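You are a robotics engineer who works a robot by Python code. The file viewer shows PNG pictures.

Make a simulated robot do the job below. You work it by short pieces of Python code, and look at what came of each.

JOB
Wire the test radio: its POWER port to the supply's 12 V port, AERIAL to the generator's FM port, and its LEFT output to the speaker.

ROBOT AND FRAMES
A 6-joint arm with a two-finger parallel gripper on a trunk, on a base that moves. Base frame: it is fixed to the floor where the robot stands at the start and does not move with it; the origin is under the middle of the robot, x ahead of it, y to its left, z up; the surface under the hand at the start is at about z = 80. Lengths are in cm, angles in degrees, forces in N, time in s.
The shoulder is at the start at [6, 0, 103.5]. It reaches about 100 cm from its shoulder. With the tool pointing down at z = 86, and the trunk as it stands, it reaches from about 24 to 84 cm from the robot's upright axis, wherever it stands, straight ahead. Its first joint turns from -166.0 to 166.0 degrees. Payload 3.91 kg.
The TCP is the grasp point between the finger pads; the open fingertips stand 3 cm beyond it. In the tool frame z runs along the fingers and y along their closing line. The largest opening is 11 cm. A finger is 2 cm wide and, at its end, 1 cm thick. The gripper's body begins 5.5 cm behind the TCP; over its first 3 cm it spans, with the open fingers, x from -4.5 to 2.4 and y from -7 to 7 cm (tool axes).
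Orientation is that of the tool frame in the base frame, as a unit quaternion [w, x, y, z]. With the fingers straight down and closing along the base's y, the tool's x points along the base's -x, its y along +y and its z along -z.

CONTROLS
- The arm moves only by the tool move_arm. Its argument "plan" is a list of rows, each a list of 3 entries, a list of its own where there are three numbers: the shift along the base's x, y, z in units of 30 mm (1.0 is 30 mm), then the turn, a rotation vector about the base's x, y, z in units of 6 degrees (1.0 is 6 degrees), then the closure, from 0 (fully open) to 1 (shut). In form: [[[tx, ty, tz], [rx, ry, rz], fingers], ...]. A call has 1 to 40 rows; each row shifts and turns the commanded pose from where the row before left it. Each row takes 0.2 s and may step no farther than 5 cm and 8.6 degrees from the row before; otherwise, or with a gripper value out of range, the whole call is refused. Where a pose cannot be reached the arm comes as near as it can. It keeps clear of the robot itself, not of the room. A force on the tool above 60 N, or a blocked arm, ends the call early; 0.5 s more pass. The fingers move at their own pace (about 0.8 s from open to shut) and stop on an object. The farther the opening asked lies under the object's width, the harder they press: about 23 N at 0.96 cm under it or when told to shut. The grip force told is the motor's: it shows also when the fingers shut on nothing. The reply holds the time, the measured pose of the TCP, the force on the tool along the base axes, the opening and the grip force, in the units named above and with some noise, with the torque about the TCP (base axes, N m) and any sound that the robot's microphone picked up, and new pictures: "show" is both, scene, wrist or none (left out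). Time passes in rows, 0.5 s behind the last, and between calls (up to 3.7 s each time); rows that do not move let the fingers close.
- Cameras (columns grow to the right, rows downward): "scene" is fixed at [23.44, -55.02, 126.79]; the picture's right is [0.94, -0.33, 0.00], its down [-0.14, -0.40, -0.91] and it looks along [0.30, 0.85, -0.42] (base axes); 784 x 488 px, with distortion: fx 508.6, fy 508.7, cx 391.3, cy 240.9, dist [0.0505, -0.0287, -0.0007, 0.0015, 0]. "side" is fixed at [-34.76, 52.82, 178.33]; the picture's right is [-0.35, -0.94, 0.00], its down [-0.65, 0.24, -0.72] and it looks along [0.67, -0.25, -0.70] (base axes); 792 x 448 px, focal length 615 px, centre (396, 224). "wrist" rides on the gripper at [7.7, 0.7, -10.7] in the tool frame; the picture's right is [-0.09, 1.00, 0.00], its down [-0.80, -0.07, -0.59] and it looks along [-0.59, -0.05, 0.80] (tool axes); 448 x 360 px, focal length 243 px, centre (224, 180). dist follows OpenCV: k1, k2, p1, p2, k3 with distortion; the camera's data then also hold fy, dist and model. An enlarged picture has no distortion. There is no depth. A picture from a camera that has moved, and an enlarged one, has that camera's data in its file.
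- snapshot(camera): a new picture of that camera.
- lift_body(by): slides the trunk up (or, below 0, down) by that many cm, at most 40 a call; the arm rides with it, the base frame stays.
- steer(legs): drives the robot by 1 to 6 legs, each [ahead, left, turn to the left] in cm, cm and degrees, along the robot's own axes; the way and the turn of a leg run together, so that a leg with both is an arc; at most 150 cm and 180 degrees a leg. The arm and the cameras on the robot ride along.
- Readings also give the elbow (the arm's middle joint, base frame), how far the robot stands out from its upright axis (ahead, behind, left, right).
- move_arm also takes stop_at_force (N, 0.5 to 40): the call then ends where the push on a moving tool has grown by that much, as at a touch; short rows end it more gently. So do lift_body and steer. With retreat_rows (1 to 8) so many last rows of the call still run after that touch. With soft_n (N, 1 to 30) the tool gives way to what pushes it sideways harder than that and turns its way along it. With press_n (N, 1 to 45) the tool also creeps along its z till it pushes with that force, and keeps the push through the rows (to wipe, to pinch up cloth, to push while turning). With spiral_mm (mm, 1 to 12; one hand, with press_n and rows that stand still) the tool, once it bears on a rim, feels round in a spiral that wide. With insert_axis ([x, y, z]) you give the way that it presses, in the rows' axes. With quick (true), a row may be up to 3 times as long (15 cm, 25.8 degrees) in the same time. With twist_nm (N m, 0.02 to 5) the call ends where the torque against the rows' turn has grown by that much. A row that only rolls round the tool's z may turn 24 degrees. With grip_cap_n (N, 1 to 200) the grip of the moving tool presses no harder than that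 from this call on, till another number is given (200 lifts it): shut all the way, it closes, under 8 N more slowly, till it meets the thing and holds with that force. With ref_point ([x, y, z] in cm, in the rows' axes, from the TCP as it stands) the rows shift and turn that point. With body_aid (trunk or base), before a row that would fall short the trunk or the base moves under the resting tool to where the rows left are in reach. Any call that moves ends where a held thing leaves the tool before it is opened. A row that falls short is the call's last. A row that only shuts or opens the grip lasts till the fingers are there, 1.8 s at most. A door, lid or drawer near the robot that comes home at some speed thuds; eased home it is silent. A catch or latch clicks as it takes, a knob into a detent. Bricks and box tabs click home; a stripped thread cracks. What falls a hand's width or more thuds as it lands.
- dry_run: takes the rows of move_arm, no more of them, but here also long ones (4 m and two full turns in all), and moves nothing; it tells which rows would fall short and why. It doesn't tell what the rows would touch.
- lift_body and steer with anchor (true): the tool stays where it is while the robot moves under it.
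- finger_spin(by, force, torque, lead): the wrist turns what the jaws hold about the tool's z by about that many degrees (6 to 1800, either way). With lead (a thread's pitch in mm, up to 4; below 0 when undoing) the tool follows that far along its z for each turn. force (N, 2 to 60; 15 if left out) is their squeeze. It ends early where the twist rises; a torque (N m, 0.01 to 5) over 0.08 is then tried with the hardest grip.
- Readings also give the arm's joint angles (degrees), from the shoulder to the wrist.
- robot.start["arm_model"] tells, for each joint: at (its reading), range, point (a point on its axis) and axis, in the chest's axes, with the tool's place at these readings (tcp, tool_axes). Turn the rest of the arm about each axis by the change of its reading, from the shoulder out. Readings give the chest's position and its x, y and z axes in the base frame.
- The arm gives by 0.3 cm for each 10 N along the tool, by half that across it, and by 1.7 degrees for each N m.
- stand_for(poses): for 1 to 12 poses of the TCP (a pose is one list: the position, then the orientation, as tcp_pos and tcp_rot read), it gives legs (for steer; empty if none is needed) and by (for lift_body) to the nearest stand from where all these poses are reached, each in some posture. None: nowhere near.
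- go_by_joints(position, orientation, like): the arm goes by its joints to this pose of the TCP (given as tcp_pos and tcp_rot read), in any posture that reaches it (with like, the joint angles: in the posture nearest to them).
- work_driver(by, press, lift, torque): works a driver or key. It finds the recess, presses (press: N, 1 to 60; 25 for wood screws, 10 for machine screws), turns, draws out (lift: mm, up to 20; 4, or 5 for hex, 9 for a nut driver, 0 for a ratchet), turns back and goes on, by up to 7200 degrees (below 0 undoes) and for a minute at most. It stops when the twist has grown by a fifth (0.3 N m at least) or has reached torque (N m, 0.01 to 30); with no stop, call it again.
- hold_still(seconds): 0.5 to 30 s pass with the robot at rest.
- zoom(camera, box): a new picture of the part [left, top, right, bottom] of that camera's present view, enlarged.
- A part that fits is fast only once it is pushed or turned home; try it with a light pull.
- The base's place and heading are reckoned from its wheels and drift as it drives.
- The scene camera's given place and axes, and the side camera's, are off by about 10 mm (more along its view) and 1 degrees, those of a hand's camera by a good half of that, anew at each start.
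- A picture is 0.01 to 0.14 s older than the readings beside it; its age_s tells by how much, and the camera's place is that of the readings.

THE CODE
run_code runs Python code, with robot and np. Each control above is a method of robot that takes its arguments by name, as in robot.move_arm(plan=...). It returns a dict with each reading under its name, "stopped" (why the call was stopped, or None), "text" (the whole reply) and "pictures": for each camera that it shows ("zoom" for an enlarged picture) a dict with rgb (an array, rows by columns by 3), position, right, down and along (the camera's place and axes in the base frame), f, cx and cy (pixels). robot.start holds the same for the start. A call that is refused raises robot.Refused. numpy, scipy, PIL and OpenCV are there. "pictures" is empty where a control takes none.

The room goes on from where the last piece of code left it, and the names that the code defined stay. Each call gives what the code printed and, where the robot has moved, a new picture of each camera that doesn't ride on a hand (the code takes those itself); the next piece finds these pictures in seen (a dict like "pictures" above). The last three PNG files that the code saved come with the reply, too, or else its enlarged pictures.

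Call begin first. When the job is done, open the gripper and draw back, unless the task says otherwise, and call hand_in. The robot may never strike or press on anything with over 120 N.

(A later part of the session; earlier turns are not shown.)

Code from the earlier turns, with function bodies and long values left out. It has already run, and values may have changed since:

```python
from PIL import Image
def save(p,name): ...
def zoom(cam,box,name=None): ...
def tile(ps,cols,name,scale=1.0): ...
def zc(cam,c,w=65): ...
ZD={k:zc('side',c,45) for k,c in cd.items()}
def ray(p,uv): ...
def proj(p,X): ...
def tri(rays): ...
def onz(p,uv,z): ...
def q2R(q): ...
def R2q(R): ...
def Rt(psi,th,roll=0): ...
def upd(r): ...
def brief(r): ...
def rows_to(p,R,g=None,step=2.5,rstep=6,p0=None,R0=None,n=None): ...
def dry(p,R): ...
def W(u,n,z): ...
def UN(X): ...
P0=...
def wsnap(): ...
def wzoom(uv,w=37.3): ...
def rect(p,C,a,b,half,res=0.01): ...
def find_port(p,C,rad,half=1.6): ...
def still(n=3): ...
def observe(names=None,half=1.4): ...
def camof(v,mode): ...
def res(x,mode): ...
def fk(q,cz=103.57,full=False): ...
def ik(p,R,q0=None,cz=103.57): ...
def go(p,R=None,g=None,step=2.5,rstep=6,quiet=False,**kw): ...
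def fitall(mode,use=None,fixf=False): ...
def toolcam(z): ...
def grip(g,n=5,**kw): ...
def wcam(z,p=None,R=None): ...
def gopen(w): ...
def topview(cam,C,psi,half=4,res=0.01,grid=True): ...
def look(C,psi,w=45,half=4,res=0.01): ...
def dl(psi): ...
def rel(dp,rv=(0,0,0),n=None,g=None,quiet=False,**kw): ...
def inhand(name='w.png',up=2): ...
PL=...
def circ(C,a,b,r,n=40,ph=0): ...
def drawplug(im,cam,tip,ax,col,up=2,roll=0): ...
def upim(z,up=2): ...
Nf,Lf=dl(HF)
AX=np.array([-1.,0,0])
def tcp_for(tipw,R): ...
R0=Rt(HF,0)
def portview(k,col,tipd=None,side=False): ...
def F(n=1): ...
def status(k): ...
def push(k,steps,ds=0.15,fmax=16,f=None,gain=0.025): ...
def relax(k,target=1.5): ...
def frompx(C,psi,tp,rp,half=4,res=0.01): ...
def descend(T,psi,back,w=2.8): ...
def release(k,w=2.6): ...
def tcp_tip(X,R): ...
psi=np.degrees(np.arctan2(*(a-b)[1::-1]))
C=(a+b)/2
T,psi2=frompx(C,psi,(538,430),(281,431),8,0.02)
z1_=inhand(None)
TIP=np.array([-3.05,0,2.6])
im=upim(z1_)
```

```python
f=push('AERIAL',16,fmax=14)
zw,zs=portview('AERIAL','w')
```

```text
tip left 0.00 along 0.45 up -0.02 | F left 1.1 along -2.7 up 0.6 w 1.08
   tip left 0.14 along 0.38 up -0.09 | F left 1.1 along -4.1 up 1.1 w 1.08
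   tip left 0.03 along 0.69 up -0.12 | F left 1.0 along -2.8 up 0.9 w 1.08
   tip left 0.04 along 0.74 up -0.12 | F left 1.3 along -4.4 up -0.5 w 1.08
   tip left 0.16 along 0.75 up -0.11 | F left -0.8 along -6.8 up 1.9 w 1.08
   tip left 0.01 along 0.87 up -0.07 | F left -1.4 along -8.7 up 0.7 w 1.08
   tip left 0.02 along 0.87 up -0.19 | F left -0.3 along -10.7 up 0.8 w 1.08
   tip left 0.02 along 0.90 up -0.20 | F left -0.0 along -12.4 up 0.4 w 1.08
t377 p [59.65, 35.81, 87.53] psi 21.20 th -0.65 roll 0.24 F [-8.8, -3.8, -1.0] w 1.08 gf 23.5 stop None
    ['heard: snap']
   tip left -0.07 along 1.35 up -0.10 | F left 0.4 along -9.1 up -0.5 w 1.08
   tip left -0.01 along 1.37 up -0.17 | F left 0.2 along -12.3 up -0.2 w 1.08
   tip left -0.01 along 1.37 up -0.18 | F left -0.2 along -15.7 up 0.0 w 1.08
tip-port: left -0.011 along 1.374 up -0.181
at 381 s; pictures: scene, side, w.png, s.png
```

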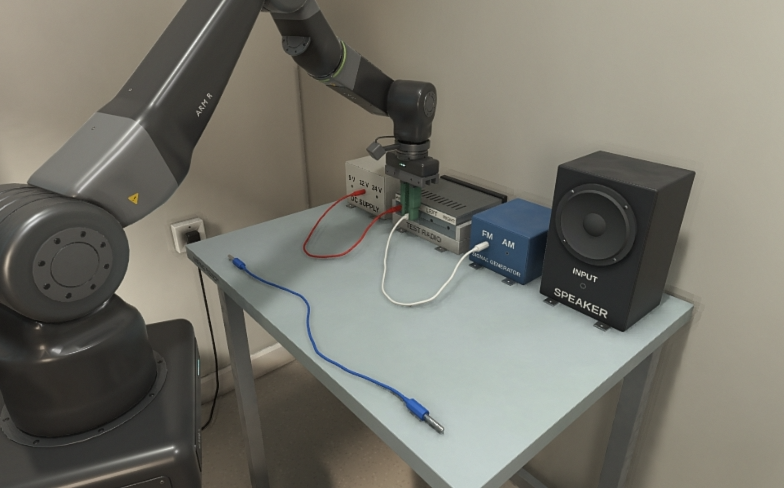

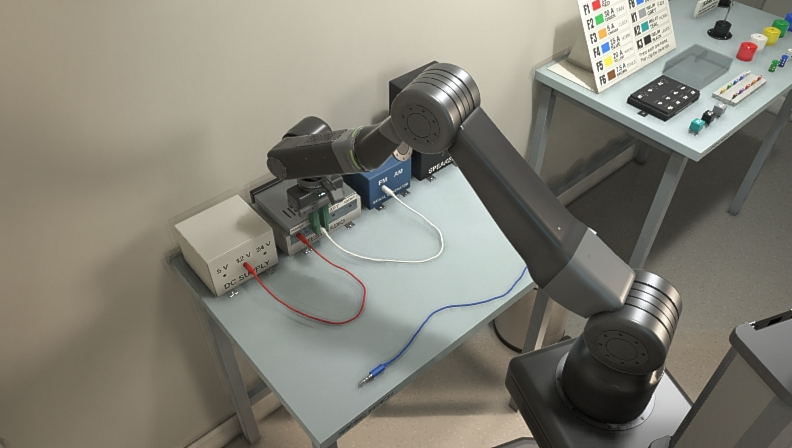

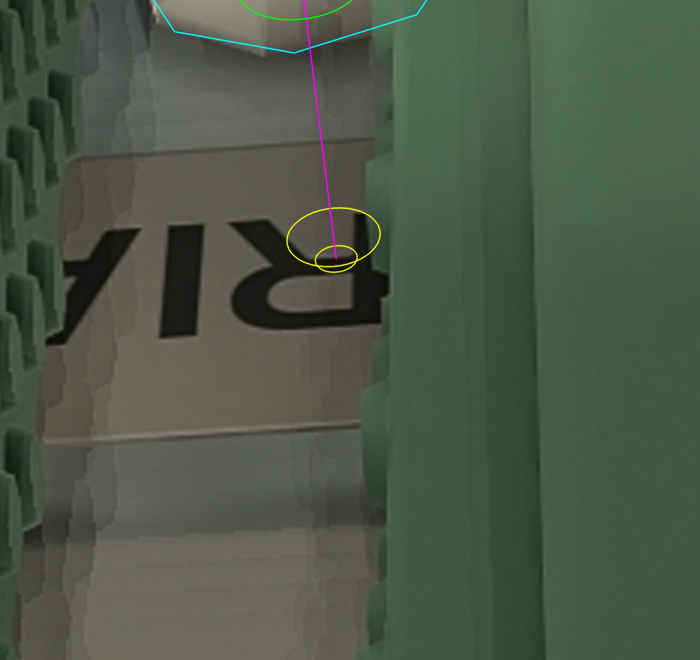

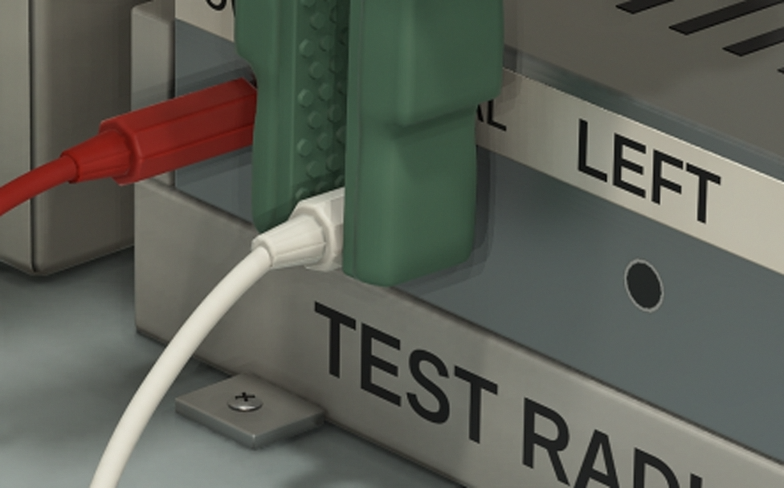

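```python
release('AERIAL')
a=onz(ZD['bL'],np.array([243,1085-806])/0.9,80.75);b=onz(ZD['bL'],np.array([472,917-806])/0.9,80.75)
psi=np.degrees(np.arctan2(*(a-b)[1::-1]));C=a-dl(psi)[0]*4.0;print(psi,C,UN(C),np.linalg.norm(a-b))
print(ik(np.array([C[0],C[1],83]),Rt(psi,0)))
r=go([C[0],C[1],96],Rt(psi,0),g=gopen(5),rstep=5)
r=go([C[0],C[1],88],Rt(psi,0),step=1.5,stop_at_force=5)
c,im=look(C,psi,70,half=5,res=0.0125);Image.fromarray(im).save('t.png')
```

```text
tip left -0.00 along 1.38 up -0.17 | F left 0.3 along -9.3 up -0.6 w 1.08
   tip left -0.01 along 1.39 up -0.16 | F left 0.2 along -3.7 up -0.9 w 1.08
   tip left -0.02 along 1.38 up -0.17 | F left -0.2 along 0.8 up -2.2 w 1.08
   tip left -0.01 along 1.37 up -0.17 | F left -1.3 along 2.2 up -3.3 w 1.08
   tip left -0.01 along 1.38 up -0.16 | F left -1.6 along 1.5 up -0.3 w 1.08
t389 p [59.67, 35.9, 87.46] psi 21.20 th -0.09 roll 0.13 F [0.2, -0.4, 0.4] w 2.6 gf 0.1 stop None
t391 p [59.25, 35.9, 90.56] psi 21.20 th -0.09 roll 0.13 F [0.2, 0.4, 0.0] w 2.6 gf 0.0 stop None
t392 p [56.38, 34.57, 95.52] psi 21.20 th -0.09 roll 0.13 F [0.6, 0.5, 1.1] w 2.6 gf 0.1 stop None
110.50155371970284 [24.304 34.983 80.75 ] [ -7.164 -34.168  80.75 ] 6.792142135908483
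(array([-71.9,  44.7,   0. , 107.7,   0.1,  27.7, -38.6]), 0.0)
t397 p [24.55, 35.29, 96.05] psi 110.46 th -0.32 roll 0.06 F [0.2, 0.2, 0.3] w 4.96 gf 0.0 stop None
t401 p [24.21, 34.89, 88.13] psi 110.46 th 0.22 roll -0.12 F [0.0, 0.0, -0.3] w 4.96 gf 0.2 stop None
at 402 s; pictures: scene, side, s.png, t.png
```

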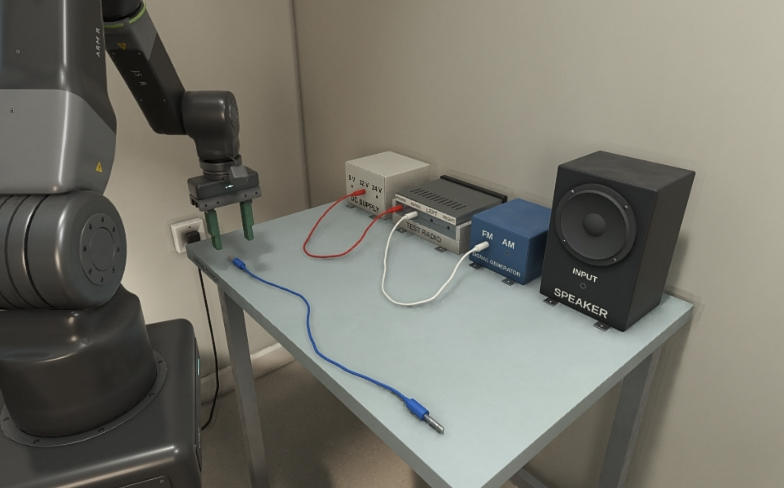

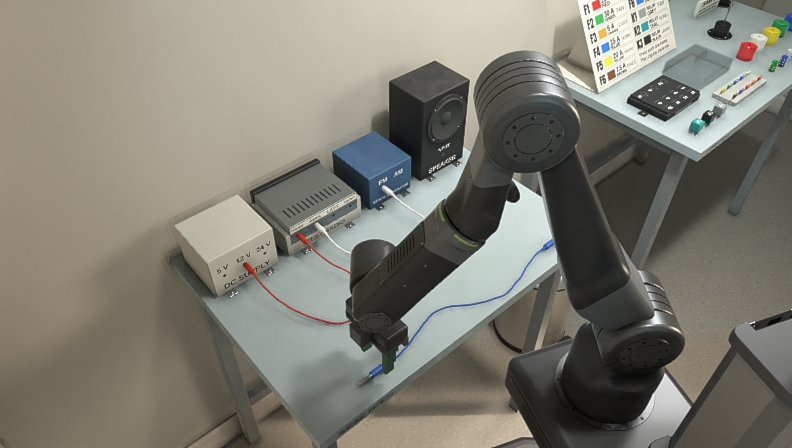

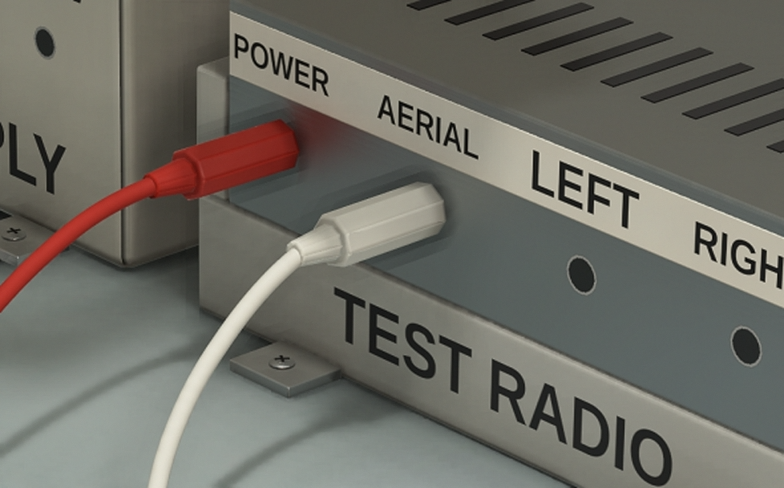

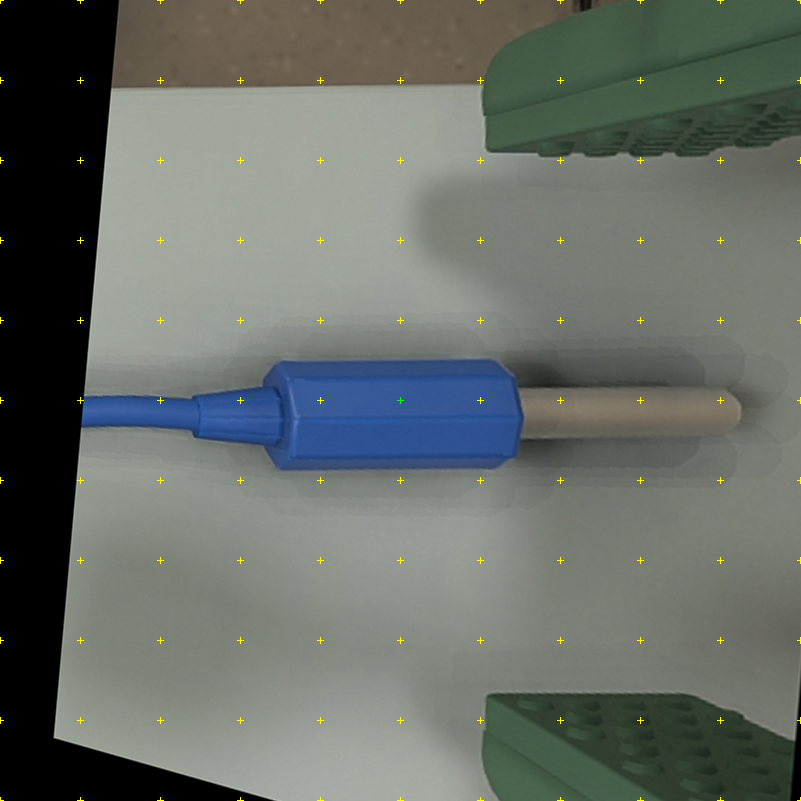

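```python
PL['b']=dict(rp=0.3175,Lp=3.0,rb=0.7,Lb=2.8)
T,psi2=frompx(C,psi,(742,411),(196,416),5,0.0125);print(T,psi2,UN(T))
T[2]=80.7
G=descend(T,psi2,4.6,w=3.0)
grip(gopen(1.8),3);grip(1.0,5)
r=rel([0,0,3],n=4)
TIP=np.array([-4.62,0,2.5])
def inhand2(col,name='w1.png',w=50):
    still(2);p=wsnap();z=wzoom(proj(toolcam(p),TIP-AX*3.2),w)
    im=upim(z);drawplug(im,toolcam(z),TIP,AX,col);Image.fromarray(im).save(name);return z
z=inhand2('b')
```

```text
[22.935 39.035 80.75 ] 111.02622567928289 [-11.437 -33.986  80.75 ]
t403 p [24.7, 34.49, 84.98] psi 111.09 th 0.22 roll -0.12 F [-0.8, 0.0, -0.1] w 2.99 gf 0.0 stop None
t404 p [24.42, 34.87, 83.65] psi 110.93 th -0.35 roll 0.31 F [0.0, 0.1, 0.2] w 2.99 gf 0.1 stop None
t406 p [24.47, 34.75, 83.05] psi 110.94 th -0.22 roll 0.12 F [0.9, 0.1, 1.4] w 3.0 gf 0.3 stop stopped in row 9: the force on the tool changed by as much as was asked; the commanded pose now lies on the row's line, as far along as the tool got
stopped in row 9: the force on the tool changed by as much as was asked; the commanded pose now lies on the row's line, as far along as the tool got [0.147 0.422 1.69 ]
t407 p [24.56, 34.88, 82.99] psi 110.93 th -0.35 roll 0.31 F [-0.2, 0.4, 0.6] w 2.99 gf 0.1 stop None
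t410 p [24.55, 34.81, 83.13] psi 110.93 th -0.35 roll 0.31 F [0.2, -0.2, 0.4] w 1.79 gf 0.1 stop None
t411 p [24.49, 34.92, 83.08] psi 110.93 th -0.35 roll 0.31 F [0.7, -0.9, -0.2] w 1.28 gf 23.0 stop None
t412 p [24.53, 35.06, 86.07] psi 111.03 th -0.35 roll 0.31 F [0.4, 0.3, -0.1] w 1.28 gf 22.6 stop None
at 413 s; pictures: scene, side, t.png, w1.png
```

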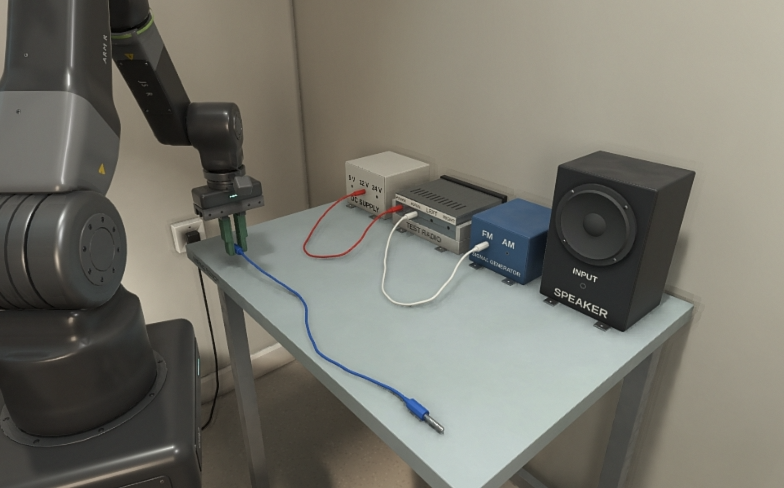

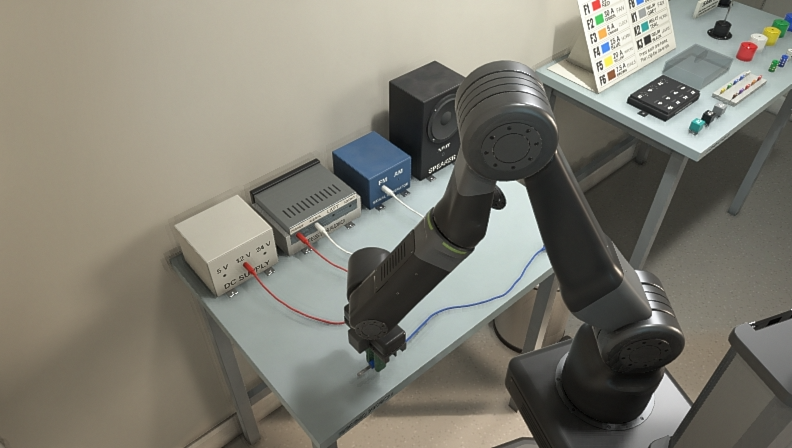

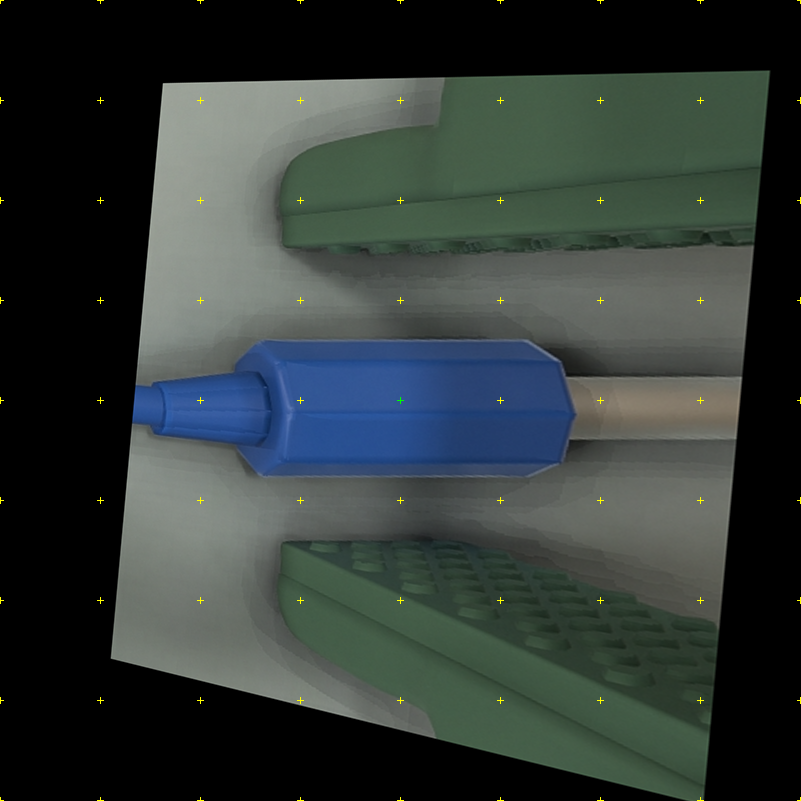

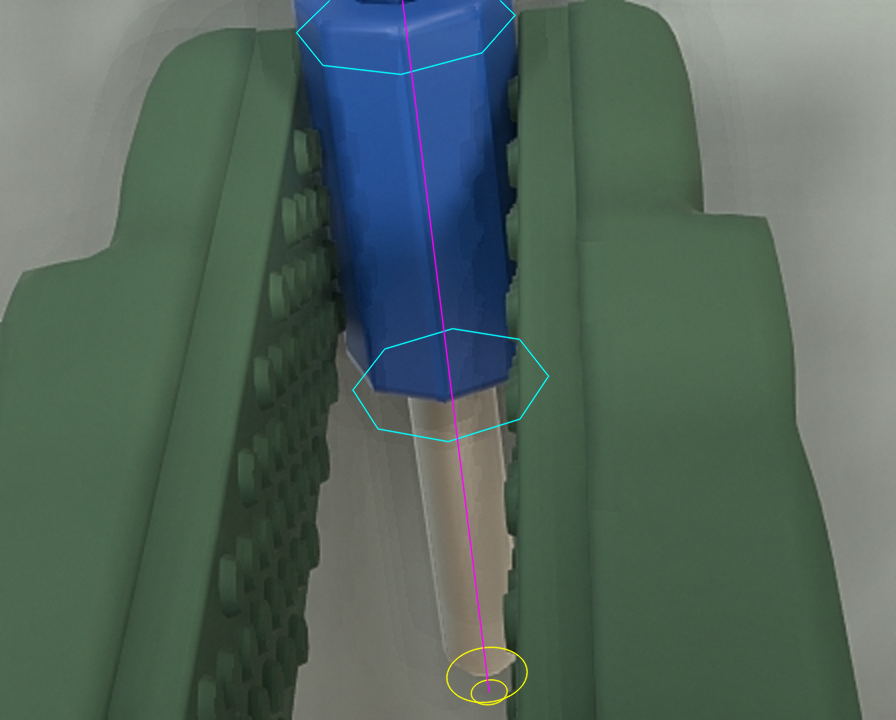

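```python
r=rel([0,0,-3],n=8,stop_at_force=4)
grip(gopen(2.2),4)
d,l=dl(psi2)
r=rel(-0.4*d,n=2)
grip(gopen(1.8),2);grip(1.0,5)
r=rel([0,0,3],n=4)
z=inhand2('b')
```

```text
t415 p [24.61, 34.83, 83.07] psi 111.09 th -0.26 roll 0.38 F [0.2, 1.5, 0.4] w 1.28 gf 23.0 stop None
t417 p [24.6, 34.82, 83.02] psi 111.03 th -0.35 roll 0.31 F [0.0, -0.2, 0.4] w 2.17 gf 0.0 stop None
t418 p [24.63, 34.47, 82.98] psi 111.09 th -0.35 roll 0.31 F [0.3, 1.0, -0.2] w 2.17 gf 0.1 stop None
t418 p [24.6, 34.43, 83.04] psi 111.03 th -0.06 roll 0.09 F [-0.9, 0.4, 1.1] w 1.75 gf 0.1 stop None
t420 p [24.61, 34.44, 83.11] psi 111.03 th -0.22 roll 0.12 F [0.0, 0.5, 0.5] w 1.26 gf 23.3 stop None
t421 p [24.64, 34.5, 86.1] psi 111.03 th -0.06 roll 0.09 F [0.0, -0.7, 0.8] w 1.26 gf 23.1 stop None
at 422 s; pictures: scene, side, w1.png
```

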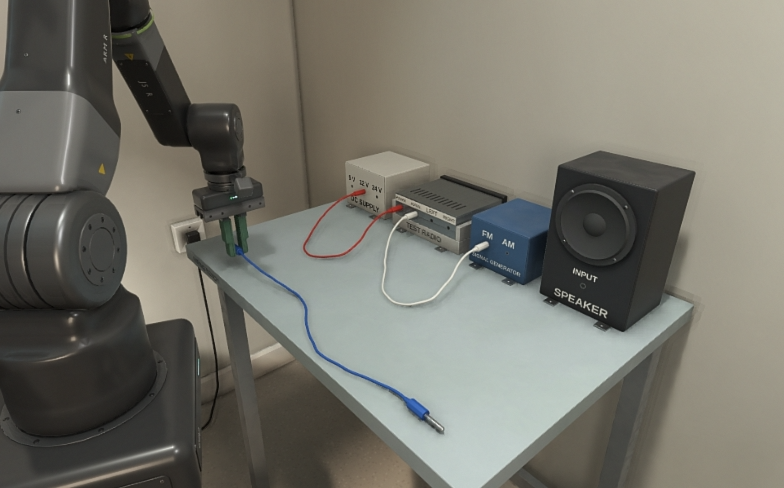

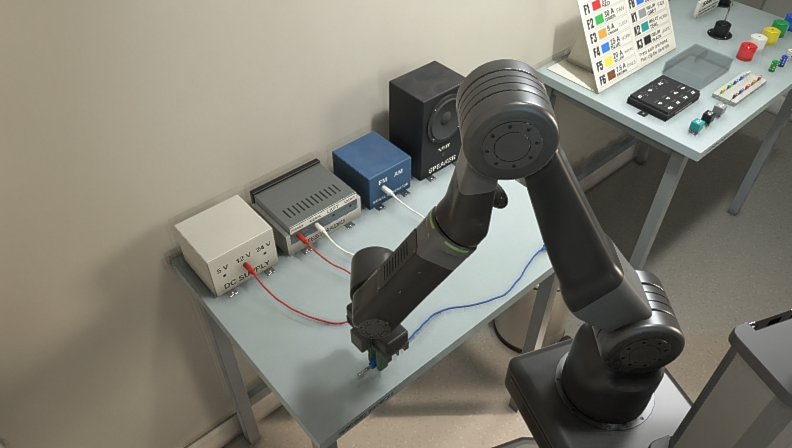

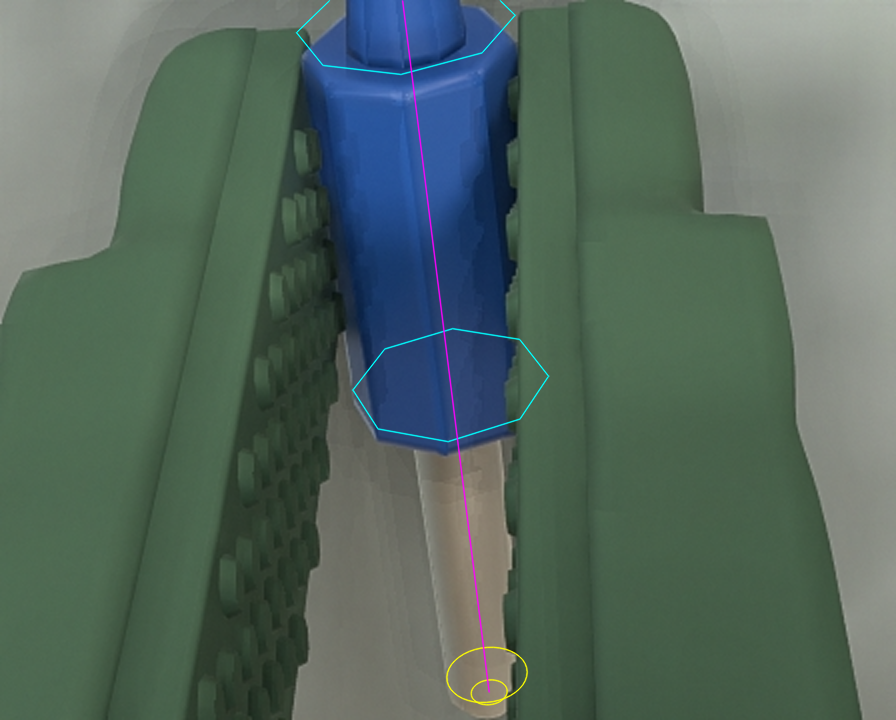

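```python
TIP=np.array([-4.68,0,2.44])
r=go(W(-3,-27,93),Rt(80,0),step=1.2,rstep=4,stop_at_force=5)
r=go(W(6,-16,94),Rt(35,0),step=1.2,rstep=4,stop_at_force=5)
r=go(W(9.4,-9,91),R0,step=1.0,rstep=4,stop_at_force=5)
z=inhand2('b',w=55)
r=go(tcp_for(P0['LEFT']-2.5*Nf+[0,0,0.1],R0),R0,step=0.7,stop_at_force=5)
r=go(tcp_for(P0['LEFT']-0.8*Nf+[0,0,-0.08],R0),R0,step=0.4,stop_at_force=4)
zw,zs=portview('LEFT','b')
```

```text
t426 p [32.4, 33.55, 93.01] psi 80.27 th -0.16 roll -0.01 F [0.3, -0.4, -0.6] w 1.26 gf 22.9 stop None
t433 p [45.95, 29.38, 94.05] psi 35.02 th 0.18 roll 0.18 F [0.0, 0.2, -0.3] w 1.26 gf 23.1 stop None
t437 p [53.93, 28.49, 90.84] psi 20.98 th -0.06 roll -0.34 F [0.5, 0.6, 0.0] w 1.26 gf 23.0 stop None
t440 p [56.08, 29.59, 87.43] psi 21.56 th 0.11 roll -0.02 F [-0.9, -0.4, -0.5] w 1.26 gf 22.7 stop None
t442 p [57.79, 30.05, 87.46] psi 21.09 th 0.02 roll 0.11 F [0.5, -0.5, -0.1] w 1.26 gf 23.4 stop None
tip-port: left -0.043 along -0.790 up -0.003
at 443 s; pictures: scene, side, w1.png, w.png, s.png
```

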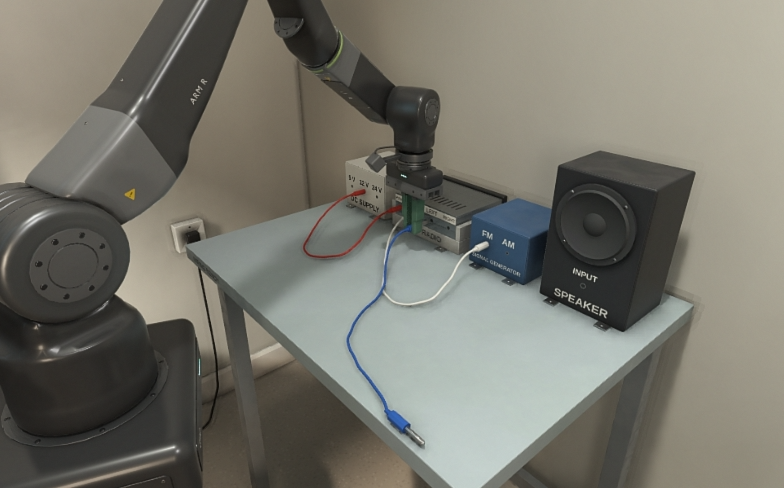

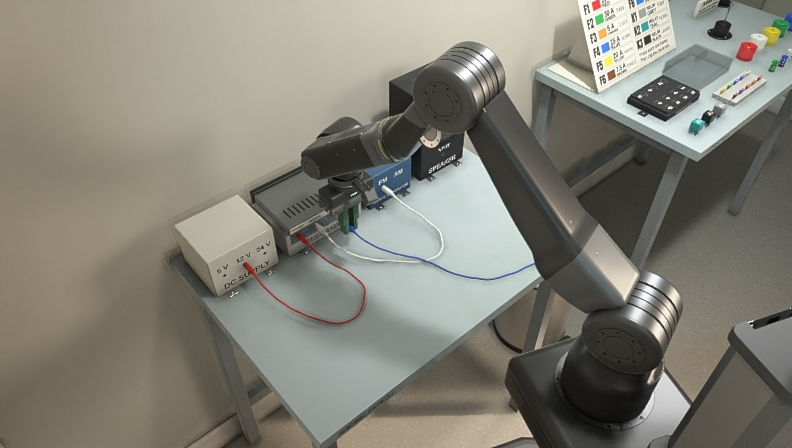

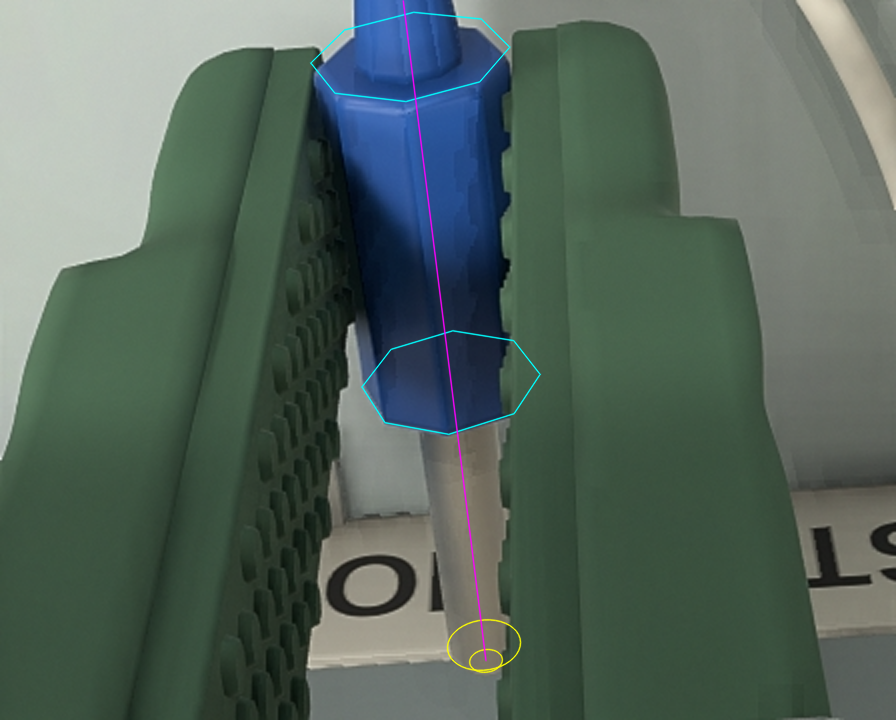

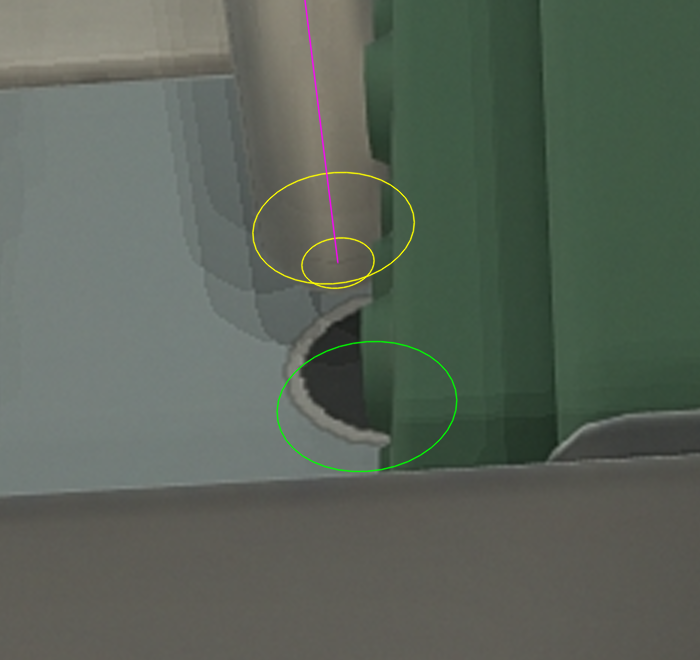

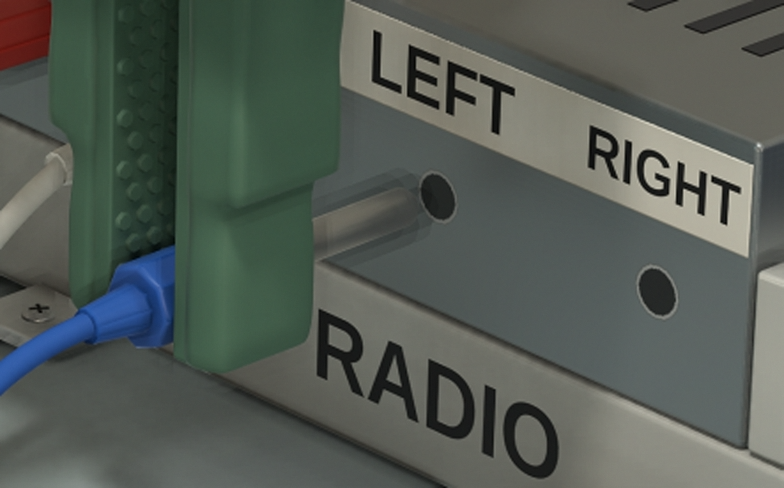

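```python
r=rel(0.16*Lf+[0,0,-0.09]+0.35*Nf,n=4,stop_at_force=3,quiet=True);status('LEFT')
zw,zs=portview('LEFT','b')
```

```text
tip left 0.02 along -0.35 up -0.05 | F left 0.2 along 0.0 up -0.1 w 1.26
tip-port: left 0.020 along -0.347 up -0.043
at 445 s; pictures: scene, side, w.png, s.png
```

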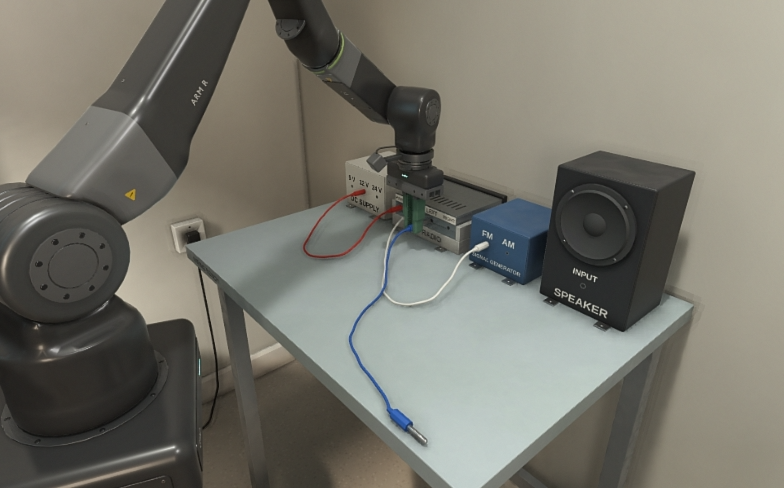

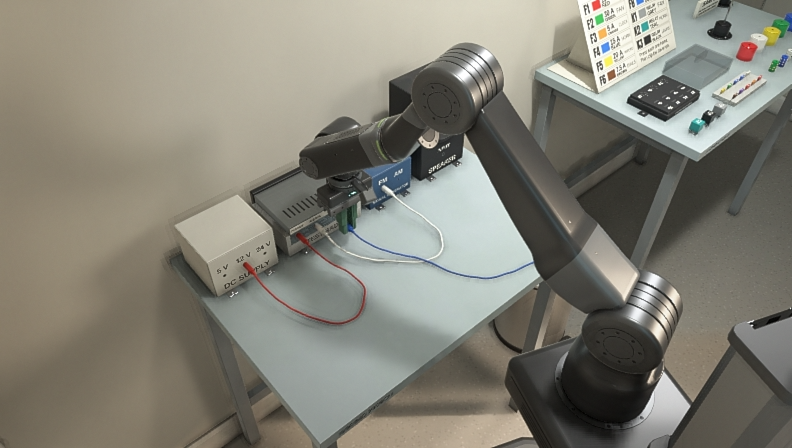

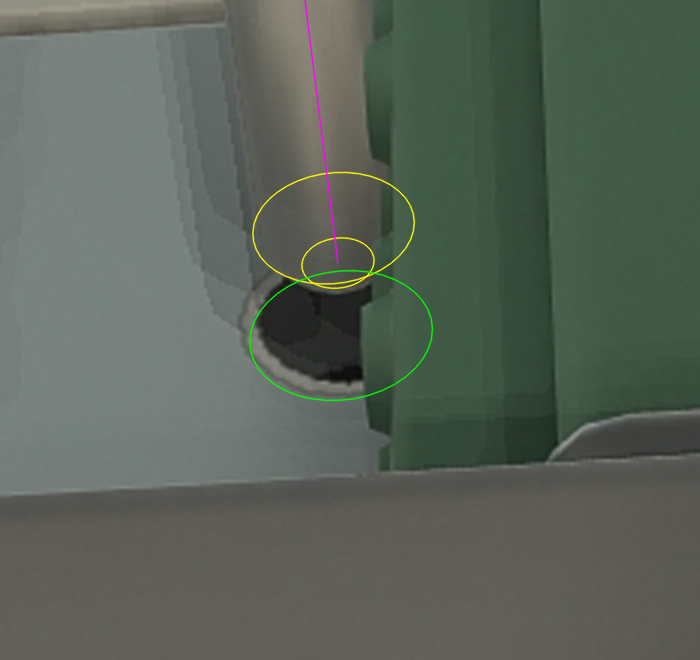

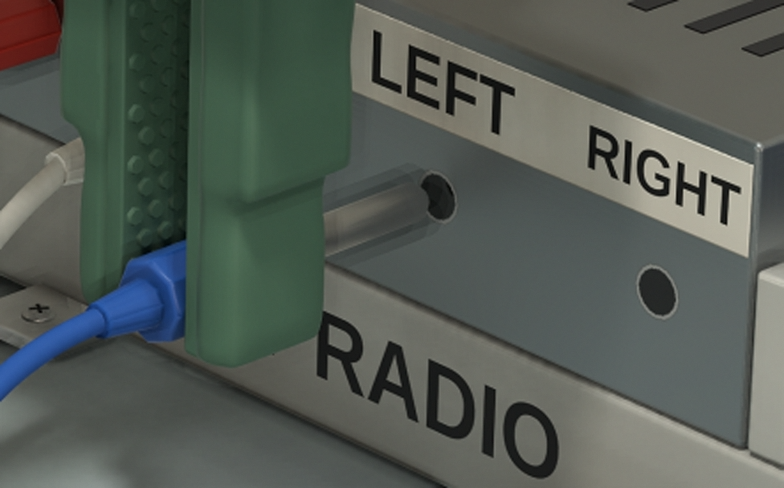

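```python
for i in range(3):
    r=rel(0.3*Nf,n=4,stop_at_force=4,quiet=True);a,f=status('LEFT')
    if r['stopped'] or f[1]<-3: print(r['stopped']);break
f=push('LEFT',7,ds=0.25,fmax=9)
zw,zs=portview('LEFT','b')
```

```text
tip left -0.02 along -0.24 up -0.04 | F left -0.2 along -0.4 up -0.2 w 1.26
   tip left -0.00 along 0.18 up 0.05 | F left 0.1 along 0.0 up -0.3 w 1.26
   tip left 0.03 along 0.39 up -0.12 | F left -0.5 along 0.6 up -0.5 w 1.26
   tip left 0.15 along 0.67 up -0.04 | F left -0.2 along -0.0 up -0.4 w 1.26
   tip left 0.14 along 0.81 up -0.10 | F left -1.5 along -1.4 up -2.1 w 1.26
   tip left 0.09 along 1.12 up -0.13 | F left -1.2 along -3.8 up -0.2 w 1.26
   tip left 0.03 along 1.52 up -0.18 | F left -0.5 along -2.2 up 0.8 w 1.26
   tip left 0.02 along 1.74 up -0.12 | F left 0.2 along -3.4 up 0.2 w 1.26
   tip left -0.01 along 1.87 up -0.16 | F left -0.5 along -6.8 up 0.6 w 1.26
   tip left 0.07 along 2.01 up -0.15 | F left -0.7 along -10.9 up 1.3 w 1.26
tip-port: left 0.068 along 2.008 up -0.146
at 461 s; pictures: scene, side, w.png, s.png
```

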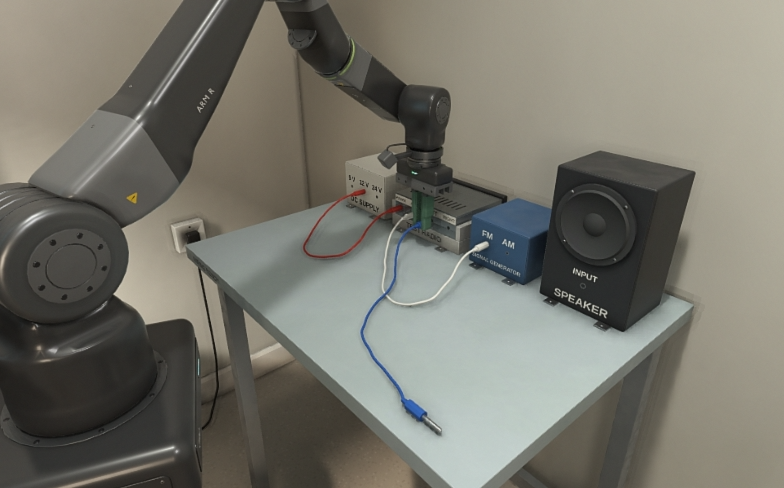

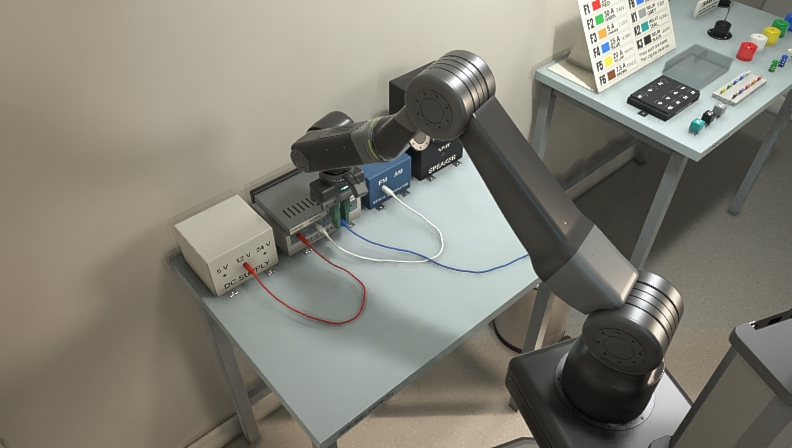

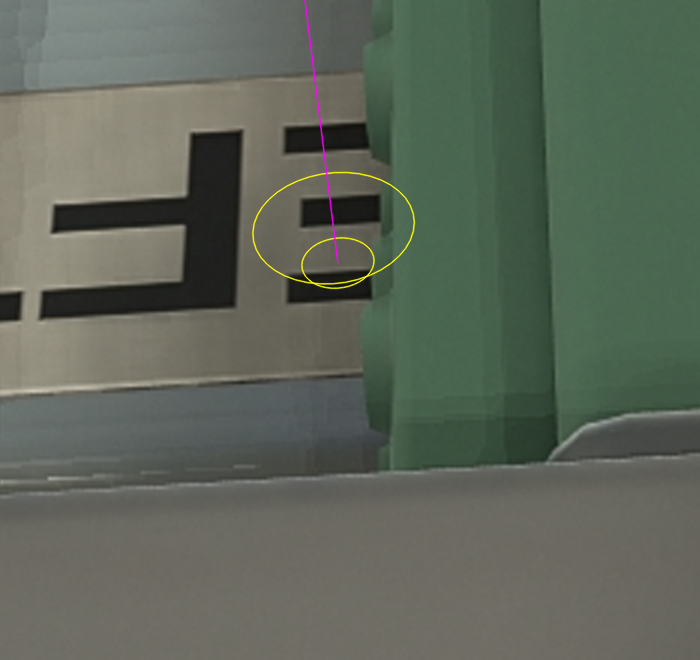

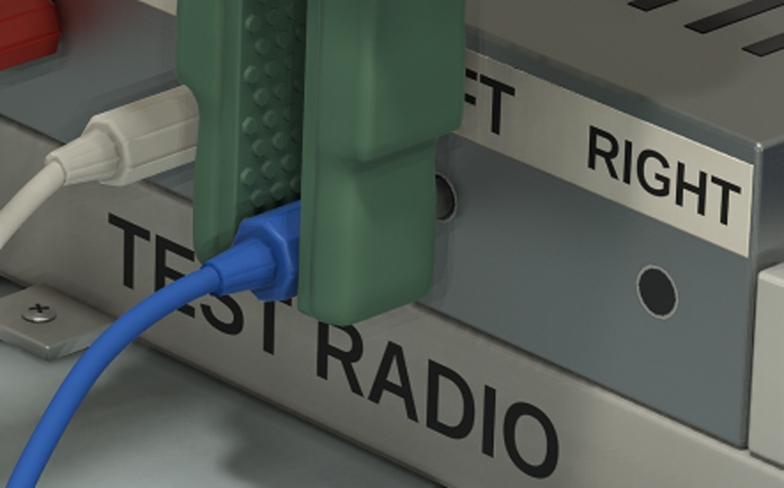

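```python
f=push('LEFT',14,ds=0.15,fmax=17.5)
zw,zs=portview('LEFT','b')
```

```text
tip left 0.06 along 2.04 up -0.15 | F left -0.9 along -12.3 up 1.4 w 1.26
   tip left -0.01 along 2.29 up -0.16 | F left -0.9 along -9.0 up -1.6 w 1.26
   tip left -0.03 along 2.58 up -0.17 | F left -0.2 along -8.8 up 0.5 w 1.26
   tip left 0.10 along 2.54 up -0.12 | F left -0.5 along -9.0 up -0.5 w 1.26
   tip left -0.00 along 2.70 up -0.15 | F left -0.3 along -8.2 up 1.1 w 1.26
t469 p [61.08, 31.38, 87.32] psi 21.20 th -0.32 roll 0.18 F [-8.8, -3.5, 1.1] w 1.26 gf 23.4 stop None
    ['heard: snap']
   tip left -0.01 along 2.74 up -0.15 | F left -0.6 along -9.2 up 1.1 w 1.26
   tip left 0.09 along 2.93 up -0.28 | F left -2.2 along -10.1 up -1.1 w 1.26
   tip left 0.10 along 2.92 up -0.28 | F left -1.0 along -13.5 up 1.3 w 1.26
   tip left 0.09 along 2.93 up -0.28 | F left 0.3 along -18.5 up 0.1 w 1.26
tip-port: left 0.087 along 2.944 up -0.283
at 474 s; pictures: scene, side, w.png, s.png
```

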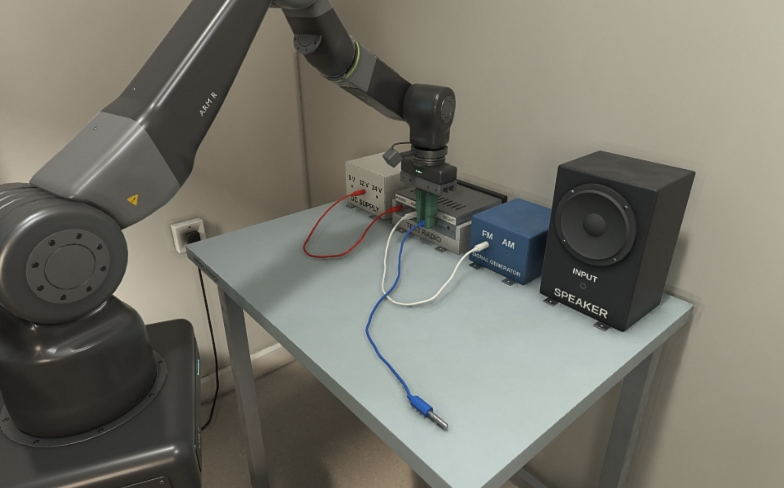

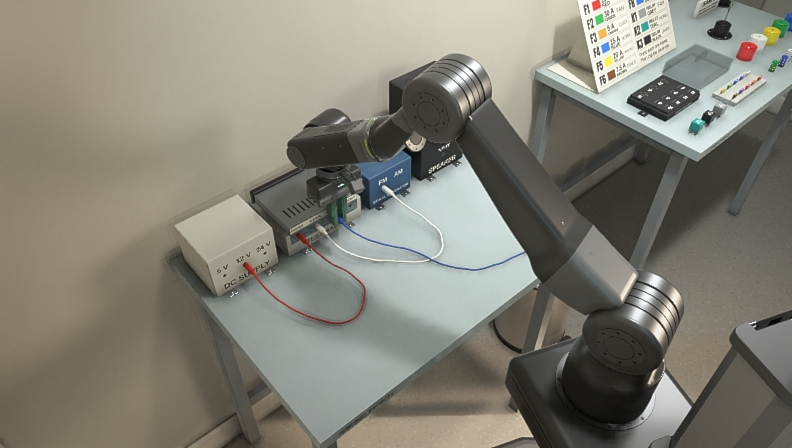

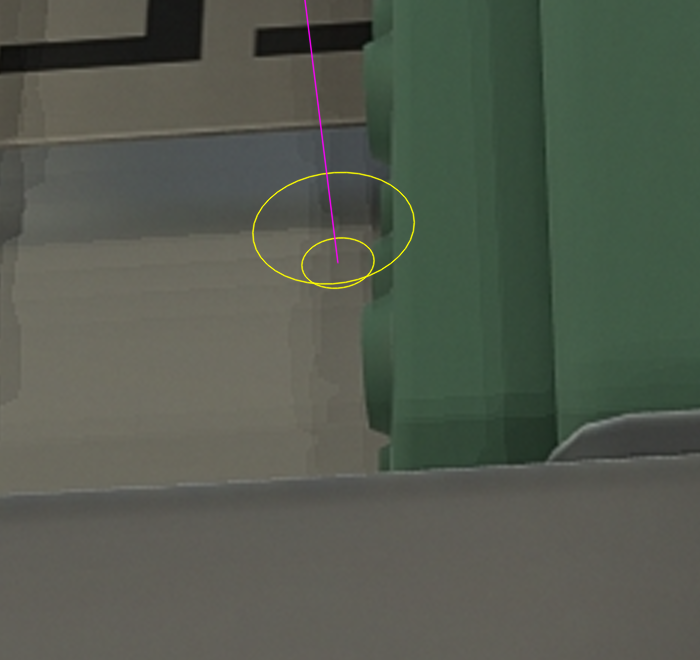

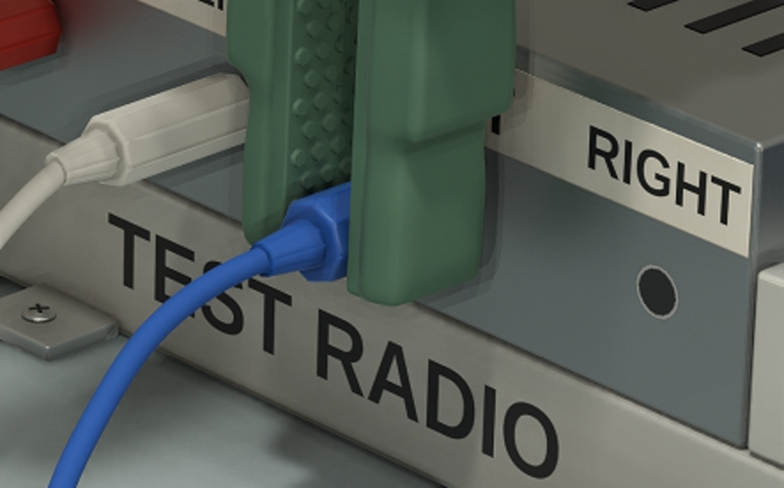

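```python
release('LEFT',2.8)
r=go(W(15,-14,98),R0)
sd=robot.snapshot(camera='side')['pictures']['side']
for z in (82,85.5): print('platform corner',z,onz(sd,(510,361),z),UN(onz(sd,(510,361),z)),onz(sd,(560,340),z))
print('table front',UN(onz(sd,(322,440),80)),UN(onz(sd,(480,322),80)))
zA=zoom('scene',[530,160,680,300],'a.png');zB=zoom('side',[400,85,490,165],'b.png')
```

```text
tip left 0.09 along 2.94 up -0.28 | F left 0.7 along -11.5 up -0.6 w 1.26
   tip left 0.10 along 2.94 up -0.27 | F left 1.5 along -4.0 up -1.6 w 1.26
   tip left 0.08 along 2.94 up -0.27 | F left 1.3 along -1.3 up -2.9 w 1.26
   tip left 0.09 along 2.94 up -0.27 | F left 0.1 along 0.9 up -0.4 w 1.26
   tip left 0.09 along 2.94 up -0.26 | F left 0.4 along 3.3 up -0.8 w 1.26
   tip left 0.09 along 2.94 up -0.25 | F left 0.1 along 3.0 up -1.1 w 1.26
t483 p [61.28, 31.39, 87.22] psi 21.20 th 0.15 roll 0.20 F [-0.4, 0.0, -0.7] w 2.77 gf 0.1 stop None
t485 p [60.9, 31.39, 90.32] psi 21.20 th 0.15 roll 0.20 F [0.1, 0.1, 0.3] w 2.77 gf 0.1 stop None
t486 p [58.04, 30.29, 95.34] psi 21.20 th 0.15 roll 0.20 F [0.5, 0.3, 0.6] w 2.77 gf 0.0 stop None
t488 p [51.19, 21.52, 98.03] psi 21.20 th 0.27 roll 0.18 F [-0.6, 0.3, 0.2] w 2.77 gf 0.0 stop None
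platform corner 82 [17.297 11.471 82.   ] [ 12.249 -49.169  82.   ] [18.163  0.482 82.   ]
platform corner 85.5 [15.406 12.974 85.5  ] [ 10.167 -50.393  85.5  ] [16.24   2.383 85.5  ]
table front [-22.136 -37.875  80.   ] [ 15.812 -38.624  80.   ]
at 488 s; pictures: scene, side, s.png, a.png, b.png
```

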